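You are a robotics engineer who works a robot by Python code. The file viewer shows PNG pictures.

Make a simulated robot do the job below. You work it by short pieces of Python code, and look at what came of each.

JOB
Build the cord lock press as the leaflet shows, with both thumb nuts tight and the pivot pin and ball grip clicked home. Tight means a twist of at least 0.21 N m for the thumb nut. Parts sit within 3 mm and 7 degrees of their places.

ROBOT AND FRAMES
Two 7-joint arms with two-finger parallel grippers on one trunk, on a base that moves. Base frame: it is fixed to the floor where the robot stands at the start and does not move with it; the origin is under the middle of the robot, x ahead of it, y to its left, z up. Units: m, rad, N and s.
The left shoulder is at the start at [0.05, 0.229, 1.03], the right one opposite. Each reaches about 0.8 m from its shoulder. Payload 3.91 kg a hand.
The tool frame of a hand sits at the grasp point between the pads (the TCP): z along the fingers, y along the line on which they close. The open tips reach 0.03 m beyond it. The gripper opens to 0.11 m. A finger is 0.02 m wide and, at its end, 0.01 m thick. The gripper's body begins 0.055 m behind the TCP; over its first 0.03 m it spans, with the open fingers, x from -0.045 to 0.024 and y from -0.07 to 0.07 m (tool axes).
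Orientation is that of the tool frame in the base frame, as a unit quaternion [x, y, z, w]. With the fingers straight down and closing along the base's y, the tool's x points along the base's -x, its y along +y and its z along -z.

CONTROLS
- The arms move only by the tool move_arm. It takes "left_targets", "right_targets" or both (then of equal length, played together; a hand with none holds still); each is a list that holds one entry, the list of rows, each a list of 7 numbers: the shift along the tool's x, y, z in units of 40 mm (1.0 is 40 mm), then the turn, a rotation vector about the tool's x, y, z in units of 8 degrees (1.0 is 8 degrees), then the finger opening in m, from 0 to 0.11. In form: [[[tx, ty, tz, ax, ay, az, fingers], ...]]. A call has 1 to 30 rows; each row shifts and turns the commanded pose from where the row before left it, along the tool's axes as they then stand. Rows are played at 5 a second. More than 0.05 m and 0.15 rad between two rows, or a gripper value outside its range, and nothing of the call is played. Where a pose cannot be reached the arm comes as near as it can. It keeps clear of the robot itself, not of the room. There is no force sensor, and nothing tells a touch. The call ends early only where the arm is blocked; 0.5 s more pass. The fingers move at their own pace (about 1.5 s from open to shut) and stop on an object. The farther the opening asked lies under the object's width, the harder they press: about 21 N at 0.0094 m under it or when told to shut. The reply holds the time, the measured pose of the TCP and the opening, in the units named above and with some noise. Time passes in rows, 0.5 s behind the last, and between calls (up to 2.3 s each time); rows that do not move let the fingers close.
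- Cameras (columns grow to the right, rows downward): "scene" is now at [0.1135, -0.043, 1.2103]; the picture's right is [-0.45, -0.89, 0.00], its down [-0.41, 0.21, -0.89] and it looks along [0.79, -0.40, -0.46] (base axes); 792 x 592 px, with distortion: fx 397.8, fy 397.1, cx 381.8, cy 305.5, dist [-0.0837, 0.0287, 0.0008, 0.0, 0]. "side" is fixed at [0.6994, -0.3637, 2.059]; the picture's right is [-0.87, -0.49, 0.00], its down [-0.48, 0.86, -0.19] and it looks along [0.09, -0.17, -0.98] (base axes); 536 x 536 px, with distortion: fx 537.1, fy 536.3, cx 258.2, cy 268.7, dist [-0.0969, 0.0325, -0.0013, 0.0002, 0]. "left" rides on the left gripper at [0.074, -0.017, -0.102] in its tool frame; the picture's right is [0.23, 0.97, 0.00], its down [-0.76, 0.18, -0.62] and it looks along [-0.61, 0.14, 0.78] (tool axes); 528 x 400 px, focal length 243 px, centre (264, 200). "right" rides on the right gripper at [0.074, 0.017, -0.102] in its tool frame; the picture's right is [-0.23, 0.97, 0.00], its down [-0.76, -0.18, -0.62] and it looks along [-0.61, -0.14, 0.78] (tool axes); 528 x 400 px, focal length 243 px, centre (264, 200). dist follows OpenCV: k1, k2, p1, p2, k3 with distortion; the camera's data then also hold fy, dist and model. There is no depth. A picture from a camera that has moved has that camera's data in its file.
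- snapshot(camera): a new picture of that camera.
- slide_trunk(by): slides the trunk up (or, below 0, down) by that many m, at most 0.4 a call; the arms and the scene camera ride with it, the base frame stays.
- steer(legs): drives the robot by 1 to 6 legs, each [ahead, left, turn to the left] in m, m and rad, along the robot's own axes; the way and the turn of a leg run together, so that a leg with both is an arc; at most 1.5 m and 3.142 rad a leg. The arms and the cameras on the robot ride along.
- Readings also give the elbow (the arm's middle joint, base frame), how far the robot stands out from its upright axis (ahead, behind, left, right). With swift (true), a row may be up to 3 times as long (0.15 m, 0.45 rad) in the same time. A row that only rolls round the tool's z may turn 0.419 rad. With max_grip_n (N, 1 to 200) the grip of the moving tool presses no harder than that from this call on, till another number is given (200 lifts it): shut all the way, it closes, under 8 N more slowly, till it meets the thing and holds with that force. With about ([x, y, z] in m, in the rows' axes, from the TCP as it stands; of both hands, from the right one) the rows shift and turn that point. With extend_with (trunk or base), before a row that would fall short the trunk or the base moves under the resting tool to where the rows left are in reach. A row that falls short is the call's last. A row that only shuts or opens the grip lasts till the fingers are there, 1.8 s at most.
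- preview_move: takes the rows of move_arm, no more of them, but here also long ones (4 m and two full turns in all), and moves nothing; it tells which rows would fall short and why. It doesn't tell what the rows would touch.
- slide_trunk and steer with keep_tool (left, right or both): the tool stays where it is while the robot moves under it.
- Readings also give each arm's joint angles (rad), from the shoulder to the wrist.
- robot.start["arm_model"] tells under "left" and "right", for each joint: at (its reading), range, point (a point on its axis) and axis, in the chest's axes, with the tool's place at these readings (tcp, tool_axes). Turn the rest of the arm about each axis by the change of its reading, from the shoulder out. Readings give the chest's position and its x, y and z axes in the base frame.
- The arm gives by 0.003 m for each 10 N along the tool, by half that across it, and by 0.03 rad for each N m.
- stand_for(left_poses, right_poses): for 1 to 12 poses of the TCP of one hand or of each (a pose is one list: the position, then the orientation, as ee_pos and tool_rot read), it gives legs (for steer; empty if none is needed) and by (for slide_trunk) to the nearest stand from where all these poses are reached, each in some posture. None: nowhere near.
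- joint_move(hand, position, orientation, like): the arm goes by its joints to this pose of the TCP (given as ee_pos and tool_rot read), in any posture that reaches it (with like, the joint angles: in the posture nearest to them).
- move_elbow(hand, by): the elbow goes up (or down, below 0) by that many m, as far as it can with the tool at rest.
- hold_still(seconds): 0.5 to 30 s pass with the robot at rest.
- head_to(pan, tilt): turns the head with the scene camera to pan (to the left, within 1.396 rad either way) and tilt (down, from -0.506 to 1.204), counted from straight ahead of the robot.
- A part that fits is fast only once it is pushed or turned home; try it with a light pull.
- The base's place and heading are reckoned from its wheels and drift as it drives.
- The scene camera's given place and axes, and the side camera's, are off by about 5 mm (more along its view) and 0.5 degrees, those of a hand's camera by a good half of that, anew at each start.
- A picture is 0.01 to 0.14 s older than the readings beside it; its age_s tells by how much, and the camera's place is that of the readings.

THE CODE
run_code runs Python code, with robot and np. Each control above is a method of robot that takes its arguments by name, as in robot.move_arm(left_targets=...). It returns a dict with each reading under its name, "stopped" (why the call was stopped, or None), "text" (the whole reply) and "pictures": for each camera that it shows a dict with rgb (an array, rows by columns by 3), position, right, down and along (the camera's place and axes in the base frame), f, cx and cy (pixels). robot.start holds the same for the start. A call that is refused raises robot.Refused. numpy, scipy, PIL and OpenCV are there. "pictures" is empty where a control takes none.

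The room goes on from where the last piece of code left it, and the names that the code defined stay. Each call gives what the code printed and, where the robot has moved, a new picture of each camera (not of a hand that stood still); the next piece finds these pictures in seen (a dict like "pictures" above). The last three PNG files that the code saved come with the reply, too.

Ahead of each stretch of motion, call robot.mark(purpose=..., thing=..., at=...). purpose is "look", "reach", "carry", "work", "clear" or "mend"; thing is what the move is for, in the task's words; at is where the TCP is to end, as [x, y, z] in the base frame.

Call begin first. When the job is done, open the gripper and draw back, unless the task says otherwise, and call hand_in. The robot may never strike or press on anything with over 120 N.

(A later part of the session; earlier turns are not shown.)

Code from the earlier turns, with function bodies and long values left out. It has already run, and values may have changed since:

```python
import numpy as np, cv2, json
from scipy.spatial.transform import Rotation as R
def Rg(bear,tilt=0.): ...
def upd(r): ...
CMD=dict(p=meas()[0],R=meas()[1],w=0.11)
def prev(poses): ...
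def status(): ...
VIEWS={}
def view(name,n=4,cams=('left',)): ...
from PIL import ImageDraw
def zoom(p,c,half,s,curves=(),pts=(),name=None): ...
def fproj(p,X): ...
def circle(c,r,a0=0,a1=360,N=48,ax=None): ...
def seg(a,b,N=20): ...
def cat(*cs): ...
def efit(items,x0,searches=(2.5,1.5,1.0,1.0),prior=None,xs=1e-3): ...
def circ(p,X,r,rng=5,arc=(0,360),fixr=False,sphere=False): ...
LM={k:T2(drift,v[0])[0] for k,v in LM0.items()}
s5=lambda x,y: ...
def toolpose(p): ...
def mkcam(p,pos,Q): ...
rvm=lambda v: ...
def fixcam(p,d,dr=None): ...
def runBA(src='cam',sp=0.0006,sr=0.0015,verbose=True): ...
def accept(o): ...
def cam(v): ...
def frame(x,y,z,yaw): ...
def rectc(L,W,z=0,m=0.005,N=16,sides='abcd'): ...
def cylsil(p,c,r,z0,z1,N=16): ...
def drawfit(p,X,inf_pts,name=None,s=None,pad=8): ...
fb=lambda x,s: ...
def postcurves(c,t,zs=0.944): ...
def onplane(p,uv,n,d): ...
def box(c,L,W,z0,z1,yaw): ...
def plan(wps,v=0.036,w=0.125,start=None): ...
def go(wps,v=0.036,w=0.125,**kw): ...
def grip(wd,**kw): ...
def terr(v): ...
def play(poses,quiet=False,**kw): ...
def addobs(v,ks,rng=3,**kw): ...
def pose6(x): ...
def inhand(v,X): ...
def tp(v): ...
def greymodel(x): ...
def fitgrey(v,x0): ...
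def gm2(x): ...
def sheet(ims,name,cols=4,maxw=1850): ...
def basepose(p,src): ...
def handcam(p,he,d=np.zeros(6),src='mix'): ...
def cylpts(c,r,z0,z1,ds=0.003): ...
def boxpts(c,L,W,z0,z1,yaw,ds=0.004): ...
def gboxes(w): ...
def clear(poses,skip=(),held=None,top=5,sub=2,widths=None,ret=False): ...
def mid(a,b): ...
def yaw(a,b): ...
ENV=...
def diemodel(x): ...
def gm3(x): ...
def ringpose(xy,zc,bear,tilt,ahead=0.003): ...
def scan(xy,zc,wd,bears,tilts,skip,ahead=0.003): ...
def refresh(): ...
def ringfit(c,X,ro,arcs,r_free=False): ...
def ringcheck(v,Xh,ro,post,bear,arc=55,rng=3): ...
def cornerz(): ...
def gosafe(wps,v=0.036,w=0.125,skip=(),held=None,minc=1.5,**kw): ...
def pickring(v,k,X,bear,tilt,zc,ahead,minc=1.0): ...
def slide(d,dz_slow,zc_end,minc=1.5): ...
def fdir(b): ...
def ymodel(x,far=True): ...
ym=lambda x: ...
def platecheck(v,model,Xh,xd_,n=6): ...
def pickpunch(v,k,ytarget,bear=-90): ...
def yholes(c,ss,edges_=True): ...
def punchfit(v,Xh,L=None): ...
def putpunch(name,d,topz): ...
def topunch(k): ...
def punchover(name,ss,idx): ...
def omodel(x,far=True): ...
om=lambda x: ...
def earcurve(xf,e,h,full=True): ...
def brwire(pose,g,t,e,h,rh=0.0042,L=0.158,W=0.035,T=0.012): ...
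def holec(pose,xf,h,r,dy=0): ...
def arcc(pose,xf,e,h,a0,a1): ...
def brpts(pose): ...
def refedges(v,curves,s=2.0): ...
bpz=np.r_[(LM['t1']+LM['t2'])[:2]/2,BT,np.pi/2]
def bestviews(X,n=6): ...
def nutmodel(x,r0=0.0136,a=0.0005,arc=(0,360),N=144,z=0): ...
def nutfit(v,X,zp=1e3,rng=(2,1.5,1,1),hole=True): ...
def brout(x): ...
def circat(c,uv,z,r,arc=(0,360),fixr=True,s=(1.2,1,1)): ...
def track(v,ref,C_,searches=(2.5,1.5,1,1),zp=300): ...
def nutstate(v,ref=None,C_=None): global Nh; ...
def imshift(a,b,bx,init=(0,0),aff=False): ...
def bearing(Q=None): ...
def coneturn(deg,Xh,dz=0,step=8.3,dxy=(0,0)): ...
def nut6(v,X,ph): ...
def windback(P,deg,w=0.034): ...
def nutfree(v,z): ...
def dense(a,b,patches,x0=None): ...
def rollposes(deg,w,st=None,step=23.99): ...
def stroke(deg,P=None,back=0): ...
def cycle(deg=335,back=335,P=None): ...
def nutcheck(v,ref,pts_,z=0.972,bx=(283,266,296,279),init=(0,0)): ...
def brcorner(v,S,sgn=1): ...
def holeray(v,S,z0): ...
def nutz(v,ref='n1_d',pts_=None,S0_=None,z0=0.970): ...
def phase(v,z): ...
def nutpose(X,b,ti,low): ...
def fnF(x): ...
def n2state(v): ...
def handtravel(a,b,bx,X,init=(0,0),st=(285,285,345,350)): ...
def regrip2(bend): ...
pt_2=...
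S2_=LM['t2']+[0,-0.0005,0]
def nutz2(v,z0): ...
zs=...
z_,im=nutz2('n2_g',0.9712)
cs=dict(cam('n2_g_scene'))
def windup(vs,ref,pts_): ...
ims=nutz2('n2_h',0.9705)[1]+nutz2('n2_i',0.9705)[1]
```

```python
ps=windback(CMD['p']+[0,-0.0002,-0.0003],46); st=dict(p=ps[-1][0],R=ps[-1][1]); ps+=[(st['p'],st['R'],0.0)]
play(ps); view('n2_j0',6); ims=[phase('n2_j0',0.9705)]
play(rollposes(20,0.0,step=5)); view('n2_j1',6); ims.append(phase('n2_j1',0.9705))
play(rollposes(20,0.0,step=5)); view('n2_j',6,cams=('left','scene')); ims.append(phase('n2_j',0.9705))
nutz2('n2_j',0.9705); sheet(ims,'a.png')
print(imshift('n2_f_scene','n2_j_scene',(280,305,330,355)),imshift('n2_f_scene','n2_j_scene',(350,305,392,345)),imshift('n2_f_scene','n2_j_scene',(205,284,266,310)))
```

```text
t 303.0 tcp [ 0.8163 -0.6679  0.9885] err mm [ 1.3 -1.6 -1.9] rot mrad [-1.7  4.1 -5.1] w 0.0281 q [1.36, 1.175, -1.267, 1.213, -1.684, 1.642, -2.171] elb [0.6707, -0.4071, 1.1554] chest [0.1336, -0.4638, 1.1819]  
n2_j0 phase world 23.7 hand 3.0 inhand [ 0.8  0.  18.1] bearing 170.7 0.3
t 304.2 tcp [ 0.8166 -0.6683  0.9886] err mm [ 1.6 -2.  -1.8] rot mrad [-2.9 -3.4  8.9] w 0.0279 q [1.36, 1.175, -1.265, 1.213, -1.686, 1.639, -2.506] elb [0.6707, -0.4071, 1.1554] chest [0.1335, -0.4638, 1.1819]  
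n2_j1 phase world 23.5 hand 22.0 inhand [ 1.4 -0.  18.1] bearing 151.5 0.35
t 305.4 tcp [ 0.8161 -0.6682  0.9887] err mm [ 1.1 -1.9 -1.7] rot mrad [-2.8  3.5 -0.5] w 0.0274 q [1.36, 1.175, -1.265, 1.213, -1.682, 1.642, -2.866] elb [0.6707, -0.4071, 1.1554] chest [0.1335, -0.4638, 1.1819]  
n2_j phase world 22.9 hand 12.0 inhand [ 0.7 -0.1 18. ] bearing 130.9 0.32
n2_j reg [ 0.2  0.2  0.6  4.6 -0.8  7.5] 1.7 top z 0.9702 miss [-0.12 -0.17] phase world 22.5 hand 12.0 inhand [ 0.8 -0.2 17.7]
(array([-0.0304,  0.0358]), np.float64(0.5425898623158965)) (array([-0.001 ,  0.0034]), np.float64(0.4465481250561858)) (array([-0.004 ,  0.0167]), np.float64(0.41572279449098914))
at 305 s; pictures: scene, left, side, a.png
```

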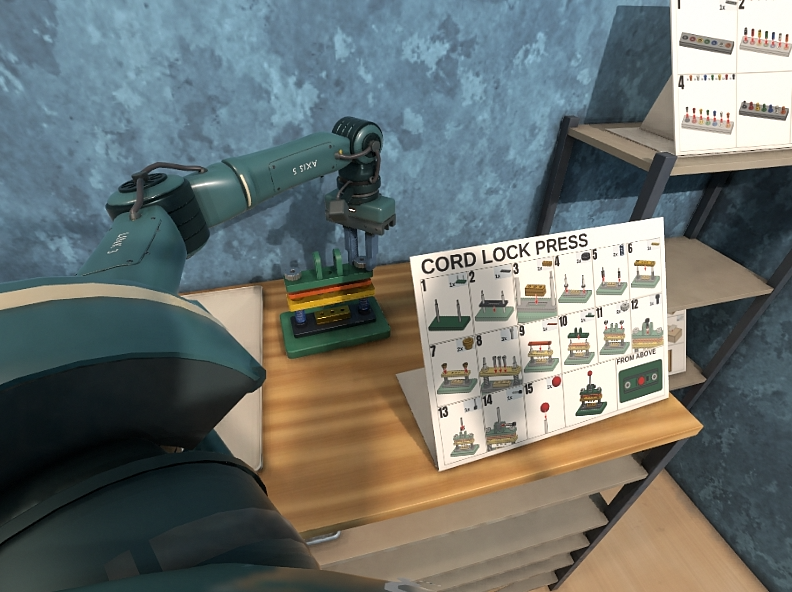

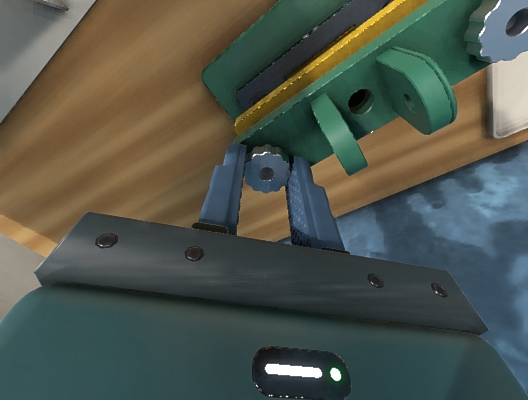

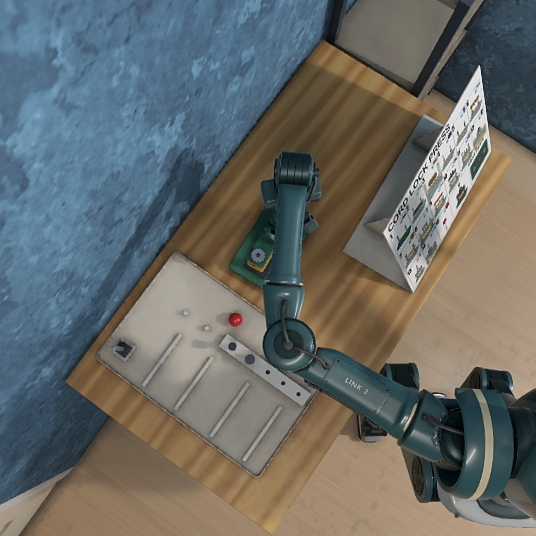

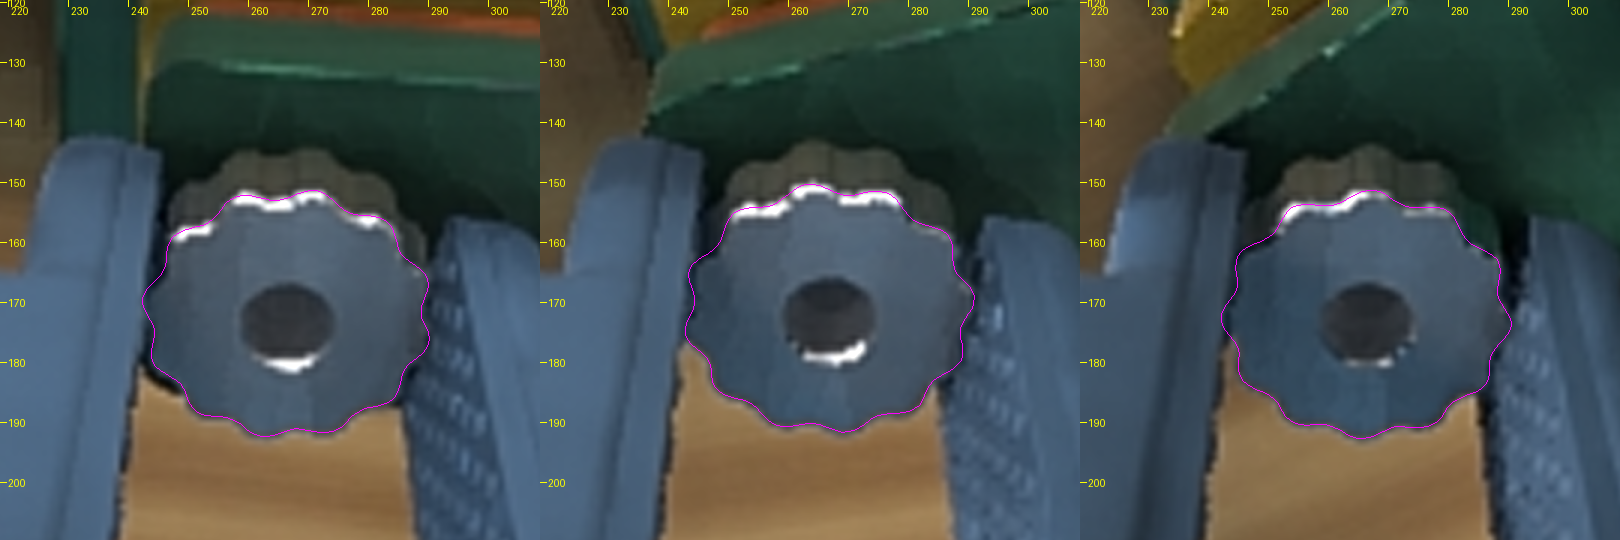

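```python
ENV['nut2']=cylpts(np.r_[LM['t2'][:2],0.9705],0.0143,0.9545,0.9705)
ims=[]
bv=bestviews(LM['plg'],60)
sel=[]
for s_,v,uv in bv:
    c=cam(v); d=LM['plg']-c['position']; el=np.degrees(np.arcsin(-d[2]/np.linalg.norm(d))); az=np.degrees(np.arctan2(d[1],d[0]))
    if s_>700: print(v,round(s_),round(el),round(az),end='; '); sel.append((s_*np.cos(np.radians(el)),v,s_))
sel.sort(reverse=True)
for _,v,s_ in sel[:6]:
    c=dict(cam(v)); c['gam']=0.6; X=(LM['plg']+LM['pin'])/2-[0,0,0.015]; hw_=int(0.05*s_); im=zoom(c,fproj(c,X)[0],hw_,300/hw_); ImageDraw.Draw(im).text((20,580),v); ims.append(im)
sheet(ims,'a.png',cols=3)
```

```text
[(1671, 'b2_closed'), (1650, 'p1_closed'), (1510, 'p2_closed'), (1389, 'p1_hov'), (1343, 'p2_hov'), (1321, 's2_hov'), (1311, 'b2_hov'), (1217, 'p3_hov'), (1005, 'y_hov'), (780, 'k_hov'), (766, 'n1_h0'), (748, 'w2'), (630, 'k_e'), (620, 'k_lo'), (569, 'k_up'), (559, 'w2_scene')]
b2_closed 1671 64 -105; p1_closed 1650 59 66; p2_closed 1510 53 42; p1_hov 1389 64 67; p2_hov 1343 58 43; s2_hov 1321 75 111; b2_hov 1311 70 -104; p3_hov 1217 50 29; y_hov 1005 51 -96; k_hov 780 33 141; n1_h0 766 47 96; w2 748 48 -159;
at 305 s; pictures: a.png
```

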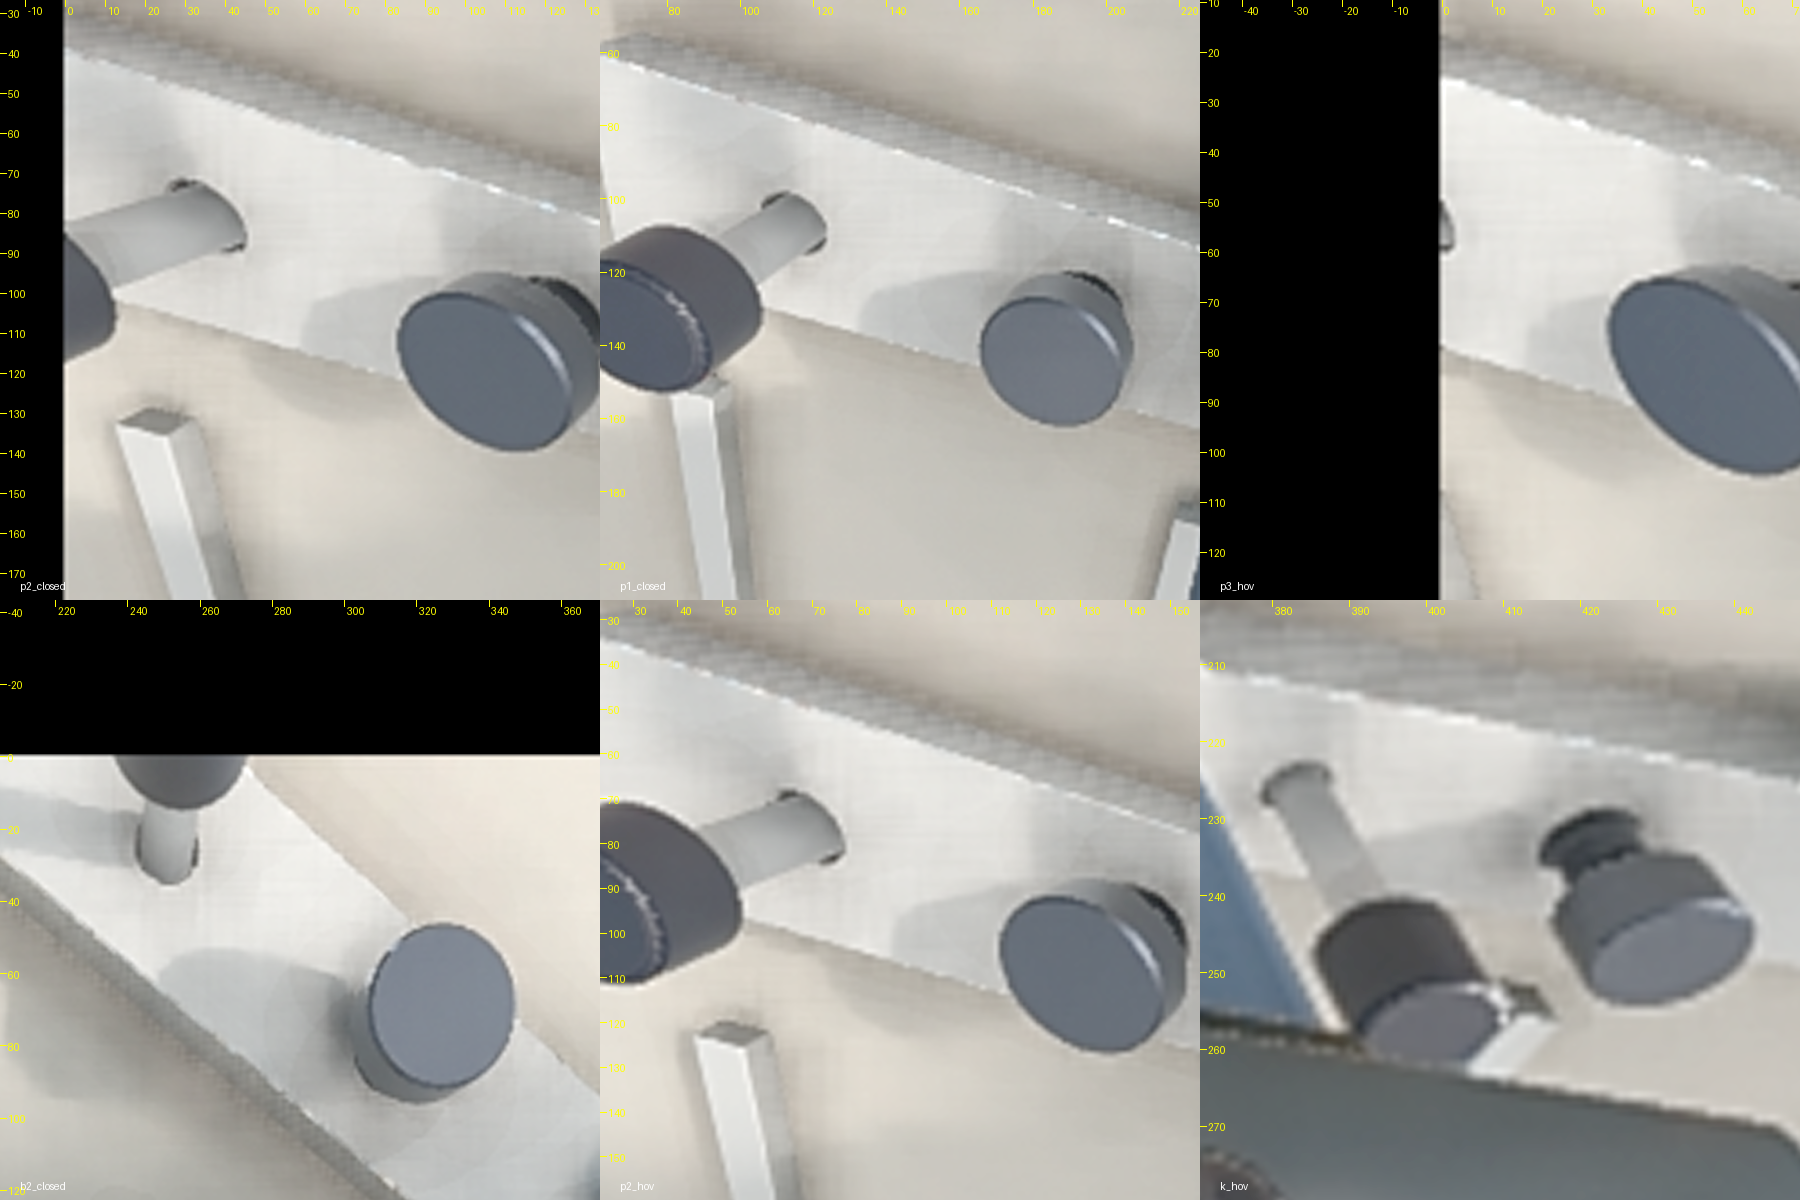

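```python
def axes_for(c,A,u):
    """e1: toward the camera, across the axis; e2: sideways"""
    d=c['position']-A; e1=d-(d@u)*u; D=np.linalg.norm(e1); e1/=D; return e1,np.cross(u,e1),D
def rcirc(c,A,u,s,r,arc=(0,360),N=32):
    e1,e2,D=axes_for(c,A,u); return circle(A+u*s,r,arc[0],arc[1],N,ax=(e1,e2))
def rsil(c,A,u,s0,s1,r,N=12,sides=(1,-1)):
    e1,e2,D=axes_for(c,A,u); k=r/D; return cat(*[seg(A+u*s0+r*(k*e1+sg*np.sqrt(1-k*k)*e2),A+u*s1+r*(k*e1+sg*np.sqrt(1-k*k)*e2),N) for sg in sides])
def udown(a,b): u=np.array([a,b,-1.]); return u/np.linalg.norm(u)
def plgm(c,x,shaft=False):
    A=x[:3]; u=udown(x[3],x[4]); r,h,rs=x[5:8]
    L=[rcirc(c,A,u,0.0004,r,(100,260)),rcirc(c,A,u,0,r-0.0006,(-70,70)),rsil(c,A,u,0.0015,h-0.001,r,6),rcirc(c,A,u,h,r,(-80,80))]
    if shaft: L.append(rsil(c,A,u,h+0.0065,h+0.010,rs,5))
    return cat(*L)
vs=['b2_closed','p1_closed','p2_closed','p1_hov','p2_hov','b2_hov','p3_hov','y_hov','k_hov']
x0=np.r_[LM['plg'],0,0,0.0113,0.011,0.006]
items=[(cam(v),(lambda x,v=v:plgm(cam(v),x,v=='k_hov'))) for v in vs]
xp_,inf=efit(items,x0,(2.5,1.5,1,1),xs=np.array([1e-3]*3+[.02]*2+[1e-3]*3)); print('plunger',xp_,inf['med'])
ims=[]
for v in('p2_closed','b2_closed','k_hov'):
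    c=dict(cam(v)); c['gam']=0.6; uv=fproj(c,xp_[:3]-[0,0,0.01])[0]; hw_=int(0.022*243/np.linalg.norm(c['position']-xp_[:3])*1.2); ims.append(zoom(c,uv,hw_,300/hw_,pts=fproj(c,plgm(c,xp_,v=='k_hov')[0])))
def pinm(c,x,top=True):
    A=x[:3]; u=udown(x[3],x[4]); r,h,rs=x[5:8]
    L=[rsil(c,A,u,0.003,h-0.001,r,8),rcirc(c,A,u,h,r,(-80,80)),rsil(c,A,u,h+0.014,0.041,rs,8)]
    if top: L+=[rcirc(c,A,u,0.001,r,(110,250))]
    return cat(*L)
vs=['p1_hov','p1_closed','k_hov','k_up','k_lo','s2_hov','y_hov','w2']
for v in vs: print(v,np.round(fproj(cam(v),LM['pin'])[0]),end=' ')
vs=['p1_hov','p1_closed','k_hov','k_up','k_lo']
items=[(cam(v),(lambda x,v=v:pinm(cam(v),x,v!='k_hov'))) for v in vs]
xq_,inf=efit(items,np.r_[LM['pin'],0,0,0.009,0.016,0.004],(2.5,1.5,1,1),xs=np.array([1e-3]*3+[.02]*2+[1e-3]*3)); print('pin',xq_,inf['med'])
for v in('p1_closed','p1_hov','k_hov'):
    c=dict(cam(v)); c['gam']=0.6; uv=fproj(c,xq_[:3]-[0,0,0.018])[0]; hw_=int(0.03*243/np.linalg.norm(c['position']-xq_[:3])*1.2); ims.append(zoom(c,uv,hw_,300/hw_,pts=fproj(c,pinm(c,xq_)[0])))
sheet(ims,'a.png',cols=3)
```

```text
plunger [ 0.722  -0.3521  0.8595  0.0412  0.0118  0.011   0.0099  0.0057] 0.37740361244948406
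p1_hov [106. 115.] p1_closed [ 70. 134.] k_hov [401. 257.] k_up [38. 84.] k_lo [ 2. 93.] s2_hov [175. 200.] y_hov [561.  -8.] w2 [313. 193.] pin [ 0.7682 -0.356   0.8821  0.0068  0.0016  0.0086  0.0148  0.004 ] 0.2749044689553079
at 305 s; pictures: a.png
```

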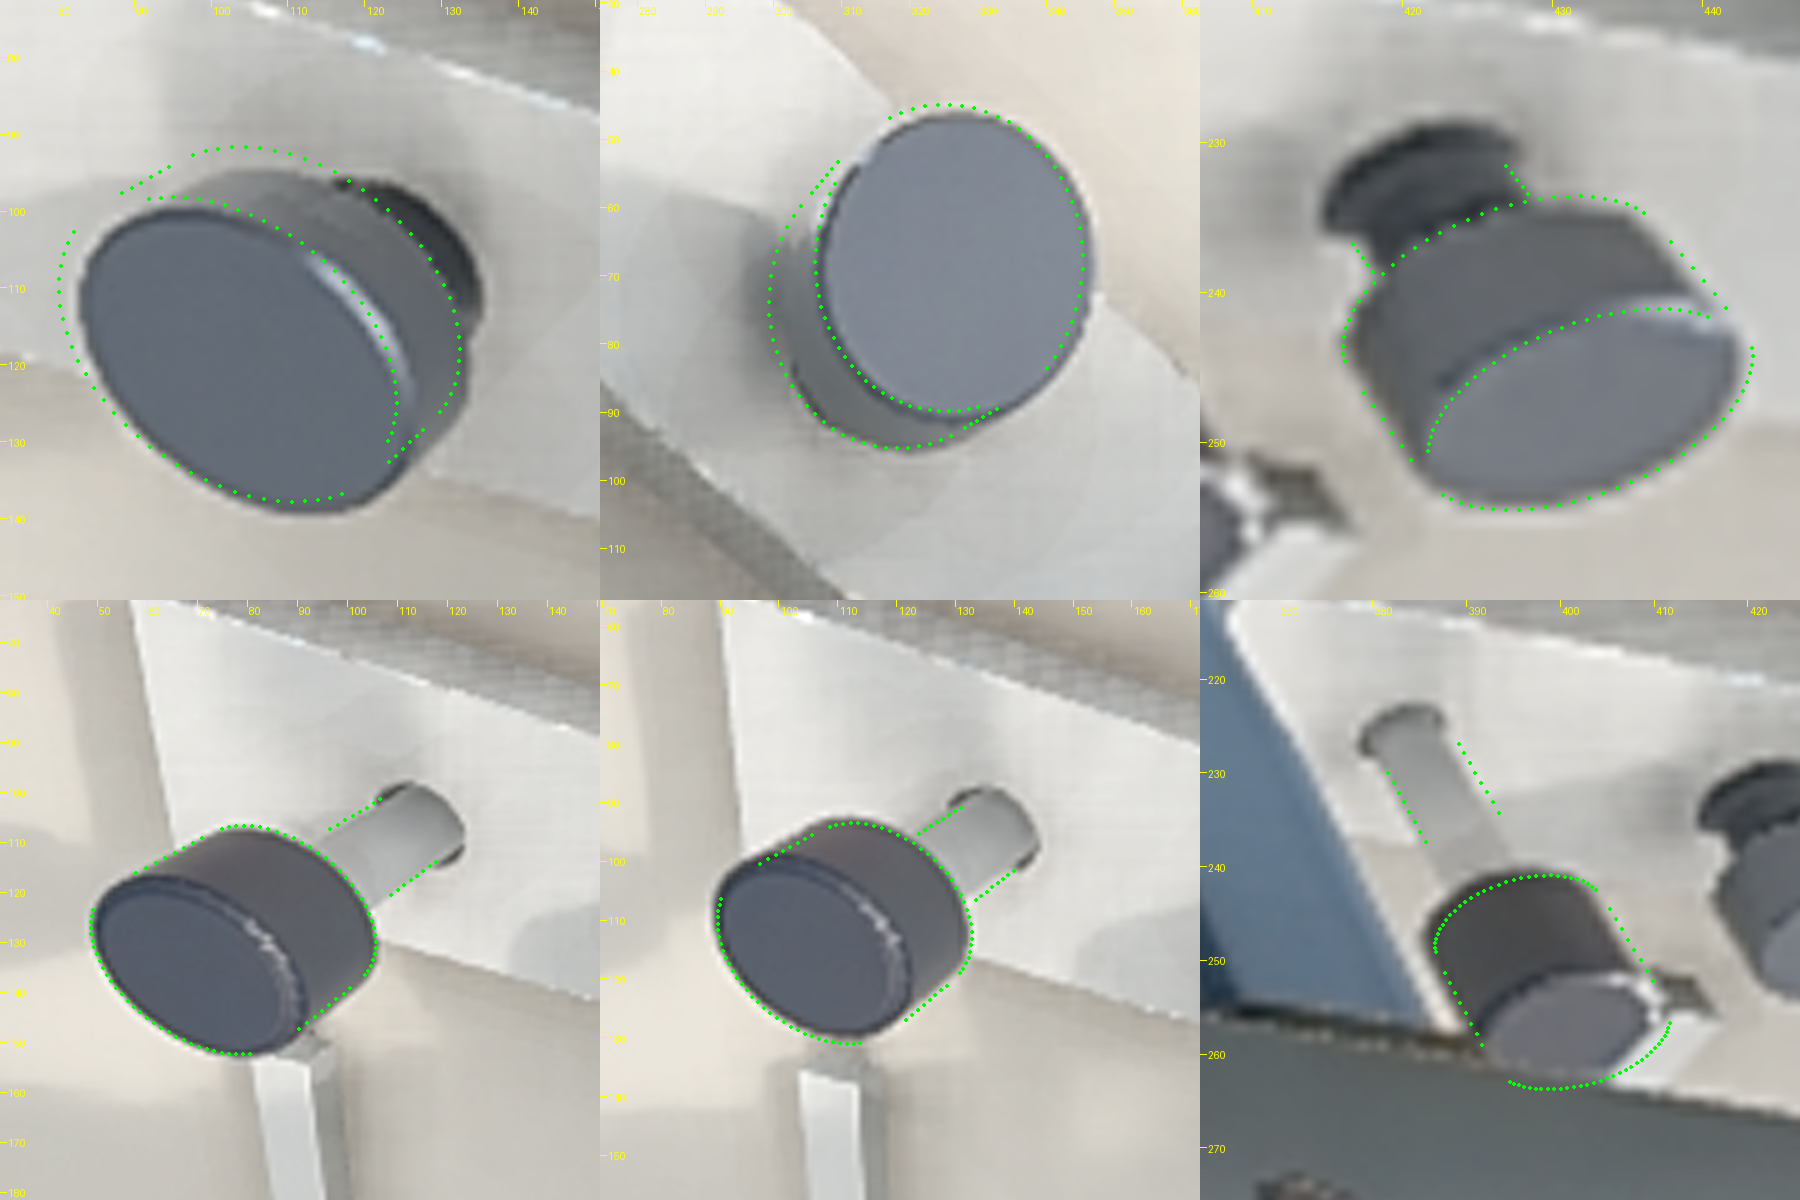

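```python
p0=CMD['p'].copy(); G=np.array([0.7221,-0.3522,0.8595])
robot.mark(purpose='clear',thing='thumb nut',at=(p0+[0,0,0.045]).tolist())
print(bearing())
wps=[(p0+[0,0,0.04],None,0.036,0.025),(p0+[-0.02,0.05,0.06],Rg(-212),0.036),(np.r_[G[:2]+[0.015,-0.07],0.99],Rg(-165),0.036),(np.r_[G[:2]+[-0.0005,0.001],0.915],Rg(-150),0.036)]
ps=plan(wps); t_=prev(ps)['text']; print(t_); clear(ps)
if 'every' in t_:
    grip(0.036)
    robot.mark(purpose='reach',thing='plunger',at=[float(G[0]),float(G[1]),0.881])
    gosafe(wps)
    view('q_hov',6,cams=('left','scene'))
    c=cam('q_hov'); t,Qt=tp('q_hov'); print('tp',t,t-CMD['p'])
    h=circ(c,G,0.0104,rng=5); print(h['X'],h['r'],h['med'])
    zoom(c,(264,150),(120,90),7,[h['curve']],name='a.png')
```

```text
130.99999999999997
every row is in reach
clear: [('nut2', 'tip-', np.float64(3.6), '1/30'), ('bracket', 'fing+', np.float64(10.6), '1/30'), ('post2', 'tip+', np.float64(14.3), '1/30'), ('pin', 'tip-', np.float64(20.3), '30/30'), ('plg', 'tip-', np.float64(26.1), '30/30')]
t 306.0 tcp [ 0.8156 -0.667   0.9879] err mm [ 0.6 -0.7 -2.5] rot mrad [ 6.3 -0.7 -0.5] w 0.0356 q [1.361, 1.171, -1.267, 1.211, -1.689, 1.649, -2.866] elb [0.6707, -0.4071, 1.1554] chest [0.1336, -0.4636, 1.1819]  
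clear [('nut2', 'tip-', 3.6, '1/30'), ('bracket', 'fing+', 10.6, '1/30'), ('post2', 'tip+', 14.3, '1/30'), ('pin', 'tip-', 20.3, '30/30')]
t 309.4 tcp [ 0.7234 -0.3515  0.9135] err mm [ 1.8 -0.3 -1.5] rot mrad [ 0.5 -1.9 -1.6] w 0.0356 q [1.311, 2.168, -1.724, 1.953, -1.573, 1.175, -1.735] elb [0.5316, -0.1527, 1.2216] chest [0.1336, -0.4636, 1.1822]  
tp [ 0.7235 -0.3516  0.9141] [ 0.0019 -0.0004 -0.0009]
[ 0.7216 -0.351   0.8595] 0.010853518468470354 0.12607732863581106
at 309 s; pictures: scene, left, side, a.png
```

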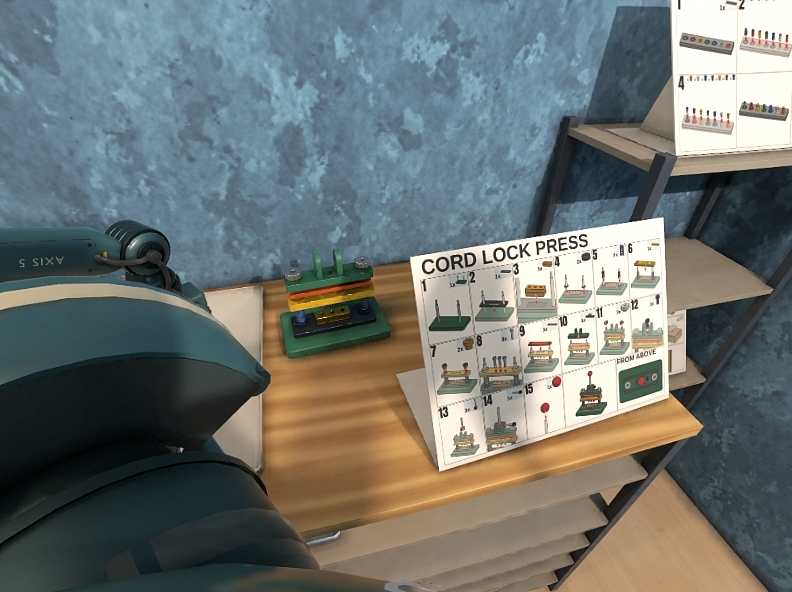

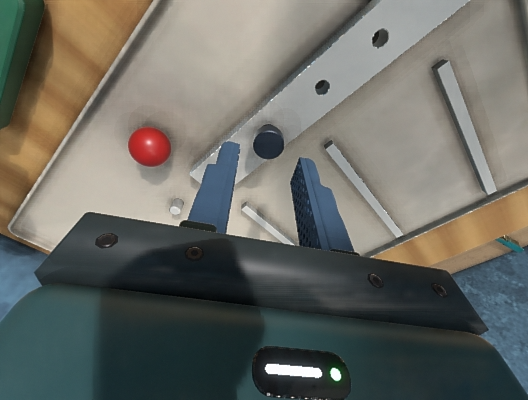

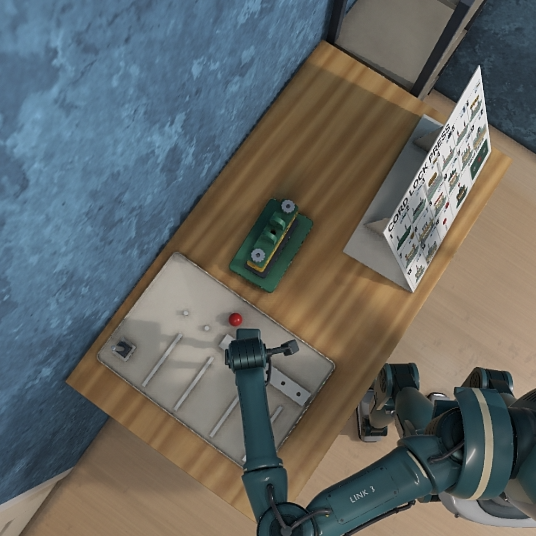

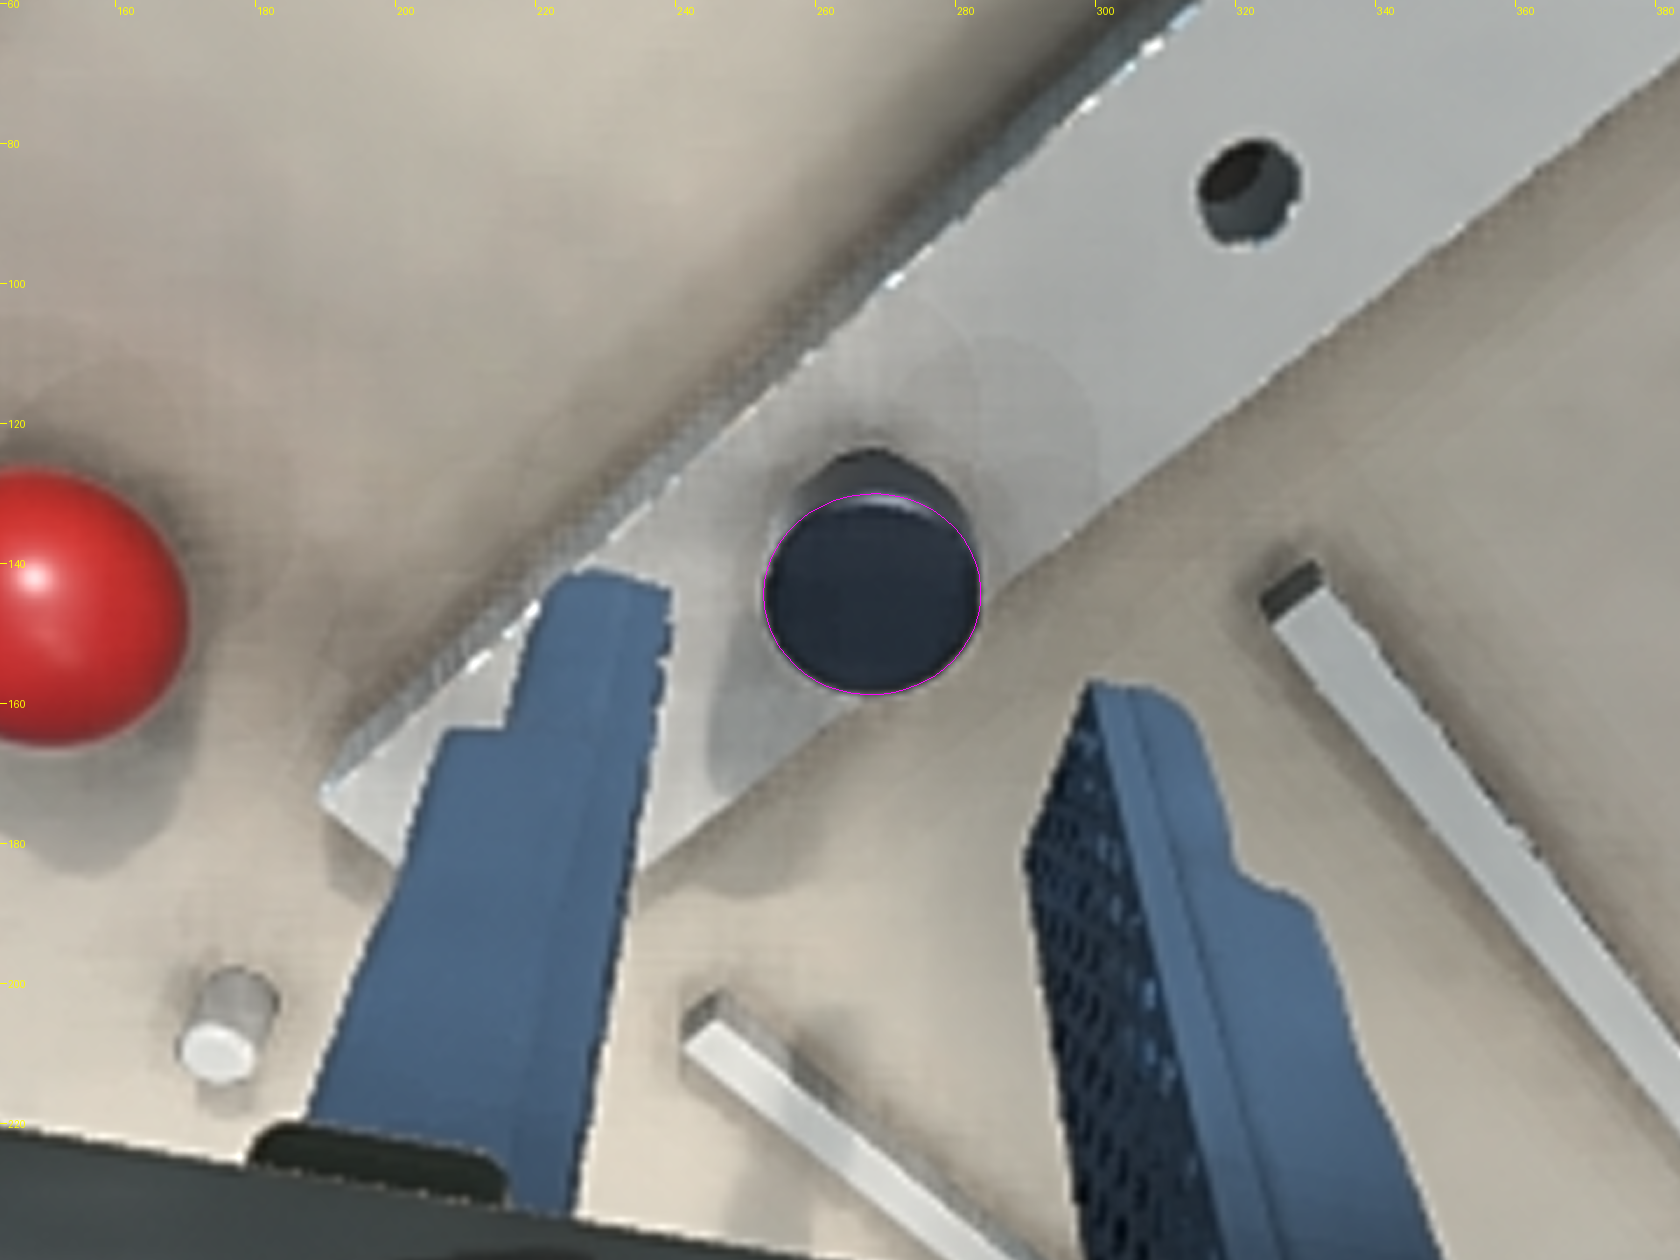

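```python
P=np.r_[CMD['p'][:2]+[-0.0016,0.0005],0.8815]
gosafe([(P+[0,0,0.014],None,None,0.02),(P,None,None,0.01)],minc=1.0)
grip(0.0); del ENV['plg']
view('q_in',6)
c=cam('q_in'); t,Qt=tp('q_in'); print('tp',t,t-CMD['p'])
h=circ(c,np.r_[t[:2],0.8595],0.0108,rng=4); Gh=inhand('q_in',h['X']); print(h['X'],h['r'],h['med'],Gh)
zoom(c,(264,160),(60,50),12,[h['curve'],fproj(c,circle(h['X']-[0,0,0.01],0.0108,0,367,49)[0]),fproj(c,circle(h['X']-[0,0,0.0215],0.006,0,367,49)[0])],name='a.png')
```

```text
clear [('plg', 'tip-', 4.7, '5/8'), ('rack', 'tip+', 13.5, '8/8'), ('pin', 'tip-', 19.9, '1/8'), ('rails', 'tip+', 28.8, '8/8')]
t 310.5 tcp [ 0.7215 -0.3515  0.879 ] err mm [ 1.5 -0.8 -2.5] rot mrad [ 0.5 -1.9 -1.6] w 0.0356 q [1.297, 2.121, -1.827, 1.923, -1.606, 1.063, -1.716] elb [0.5432, -0.1571, 1.2164] chest [0.1336, -0.4636, 1.1822]  
t 311.3 tcp [ 0.7215 -0.3515  0.879 ] err mm [ 1.5 -0.8 -2.5] rot mrad [ 0.5 -1.9 -1.6] w 0.0211 q [1.297, 2.121, -1.826, 1.923, -1.606, 1.063, -1.716] elb [0.5432, -0.1571, 1.2164] chest [0.1336, -0.4636, 1.1822]  
tp [ 0.7214 -0.3509  0.8799] [ 0.0014 -0.0002 -0.0016]
[ 0.7215 -0.3505  0.8595] 0.010935762200251737 0.07940695435533487 [-0.0002  0.0003  0.0204]
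at 311 s; pictures: scene, left, side, a.png
```

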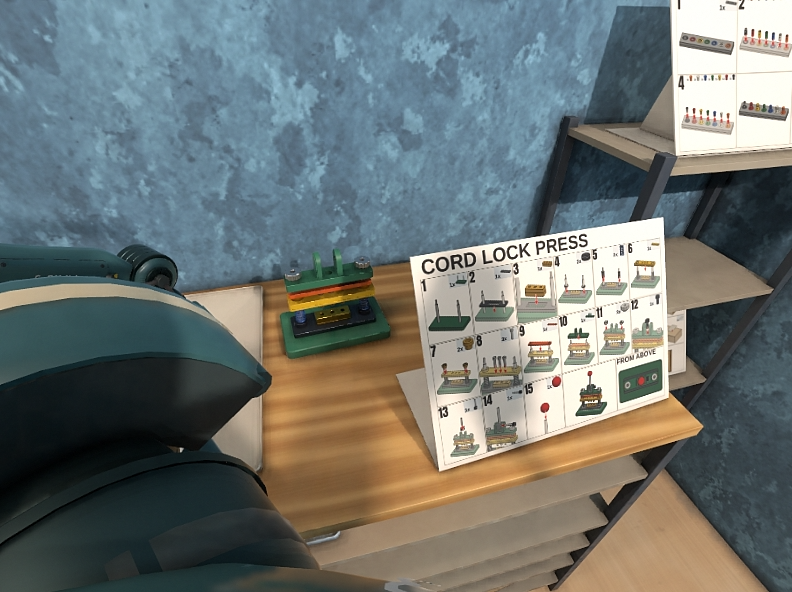

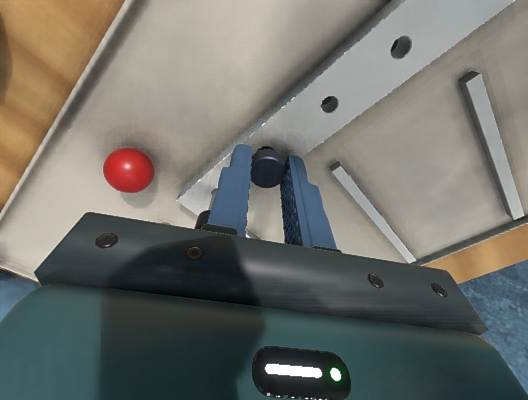

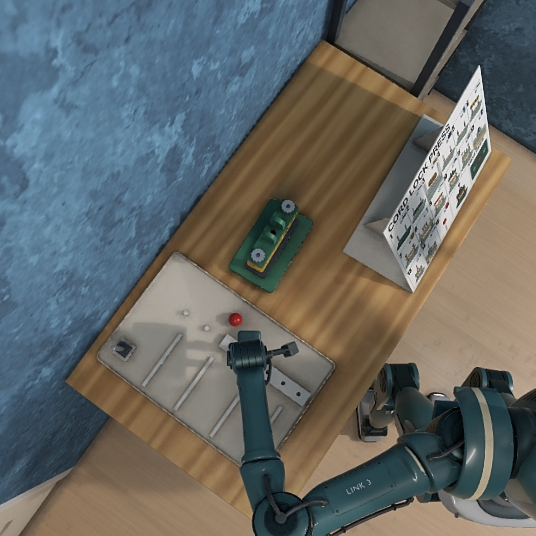

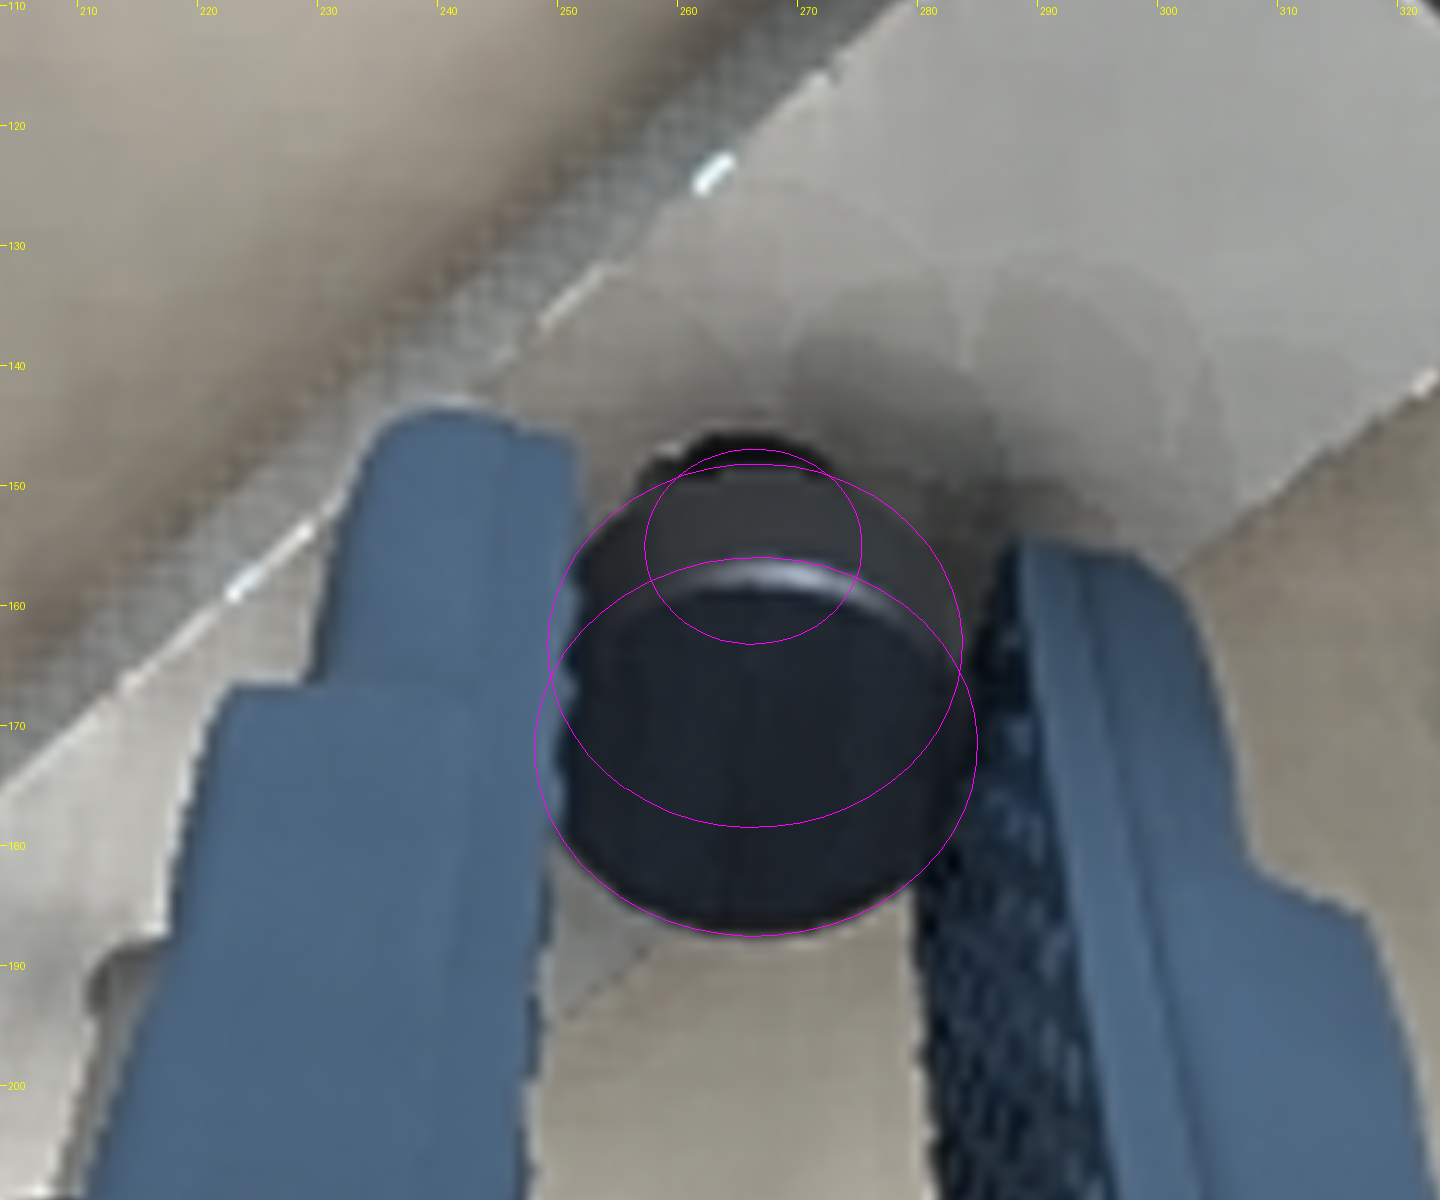

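```python
p0=CMD['p'].copy(); PC2=(LM['t1']+LM['t2'])/2; Q=Rg(-90)
xy=(PC2-Q@Gh)[:2]+[-0.0008,0.0008]
robot.mark(purpose='carry',thing='plunger',at=[float(xy[0]),float(xy[1]),0.991])
held=([-0.011,-0.011,0.02],[0.011,0.011,0.058])
wps=[(p0+[0,0,0.024],None,None,0.012),(p0+[0.003,-0.01,0.075],Rg(-146)),(np.r_[xy+[-0.035,0.08],1.072],Rg(-110)),(np.r_[xy+[-0.002,0.004],1.07],Rg(-91)),(np.r_[xy,1.045],Q,None,0.015)]
gosafe(wps,held=held,skip=(('rack','held'),),minc=1.0)
upd(robot.hold_still(seconds=0.5))
view('q_up',6,cams=('left','scene'))
c=cam('q_up'); t,Qt=tp('q_up'); print('tp',t,t-CMD['p'])
cs=dict(cam('q_up_scene')); cs['gam']=0.7; c=dict(c); c['gam']=0.7
sheet([zoom(c,(264,130),(90,85),5,curves=[fproj(c,w_) for w_ in brwire(bpz,0.0135,0.009,0.0155,0.029,L=0.155,W=0.0386,T=0.0135)]),zoom(cs,(326,250),(25,35),12)],'a.png')
```

```text
clear [('bracket', 'held', 1.9, '30/32'), ('rack', 'tip+', 14.0, '1/32'), ('pin', 'fing-', 20.7, '1/32'), ('floor', 'tip+', 30.0, '1/32')]
t 315.0 tcp [ 0.8166 -0.6063  1.0435] err mm [ 1.8 -1.6 -1.5] rot mrad [ 2.8  0.  -5.7] w 0.0211 q [1.257, 1.332, -1.011, 1.361, -1.7, 1.805, -0.473] elb [0.6678, -0.3516, 1.1662] chest [0.1342, -0.4642, 1.1838]  
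tp [ 0.816  -0.6055  1.0436] [ 0.0012 -0.0009 -0.0014]
at 315 s; pictures: scene, left, side, a.png
```

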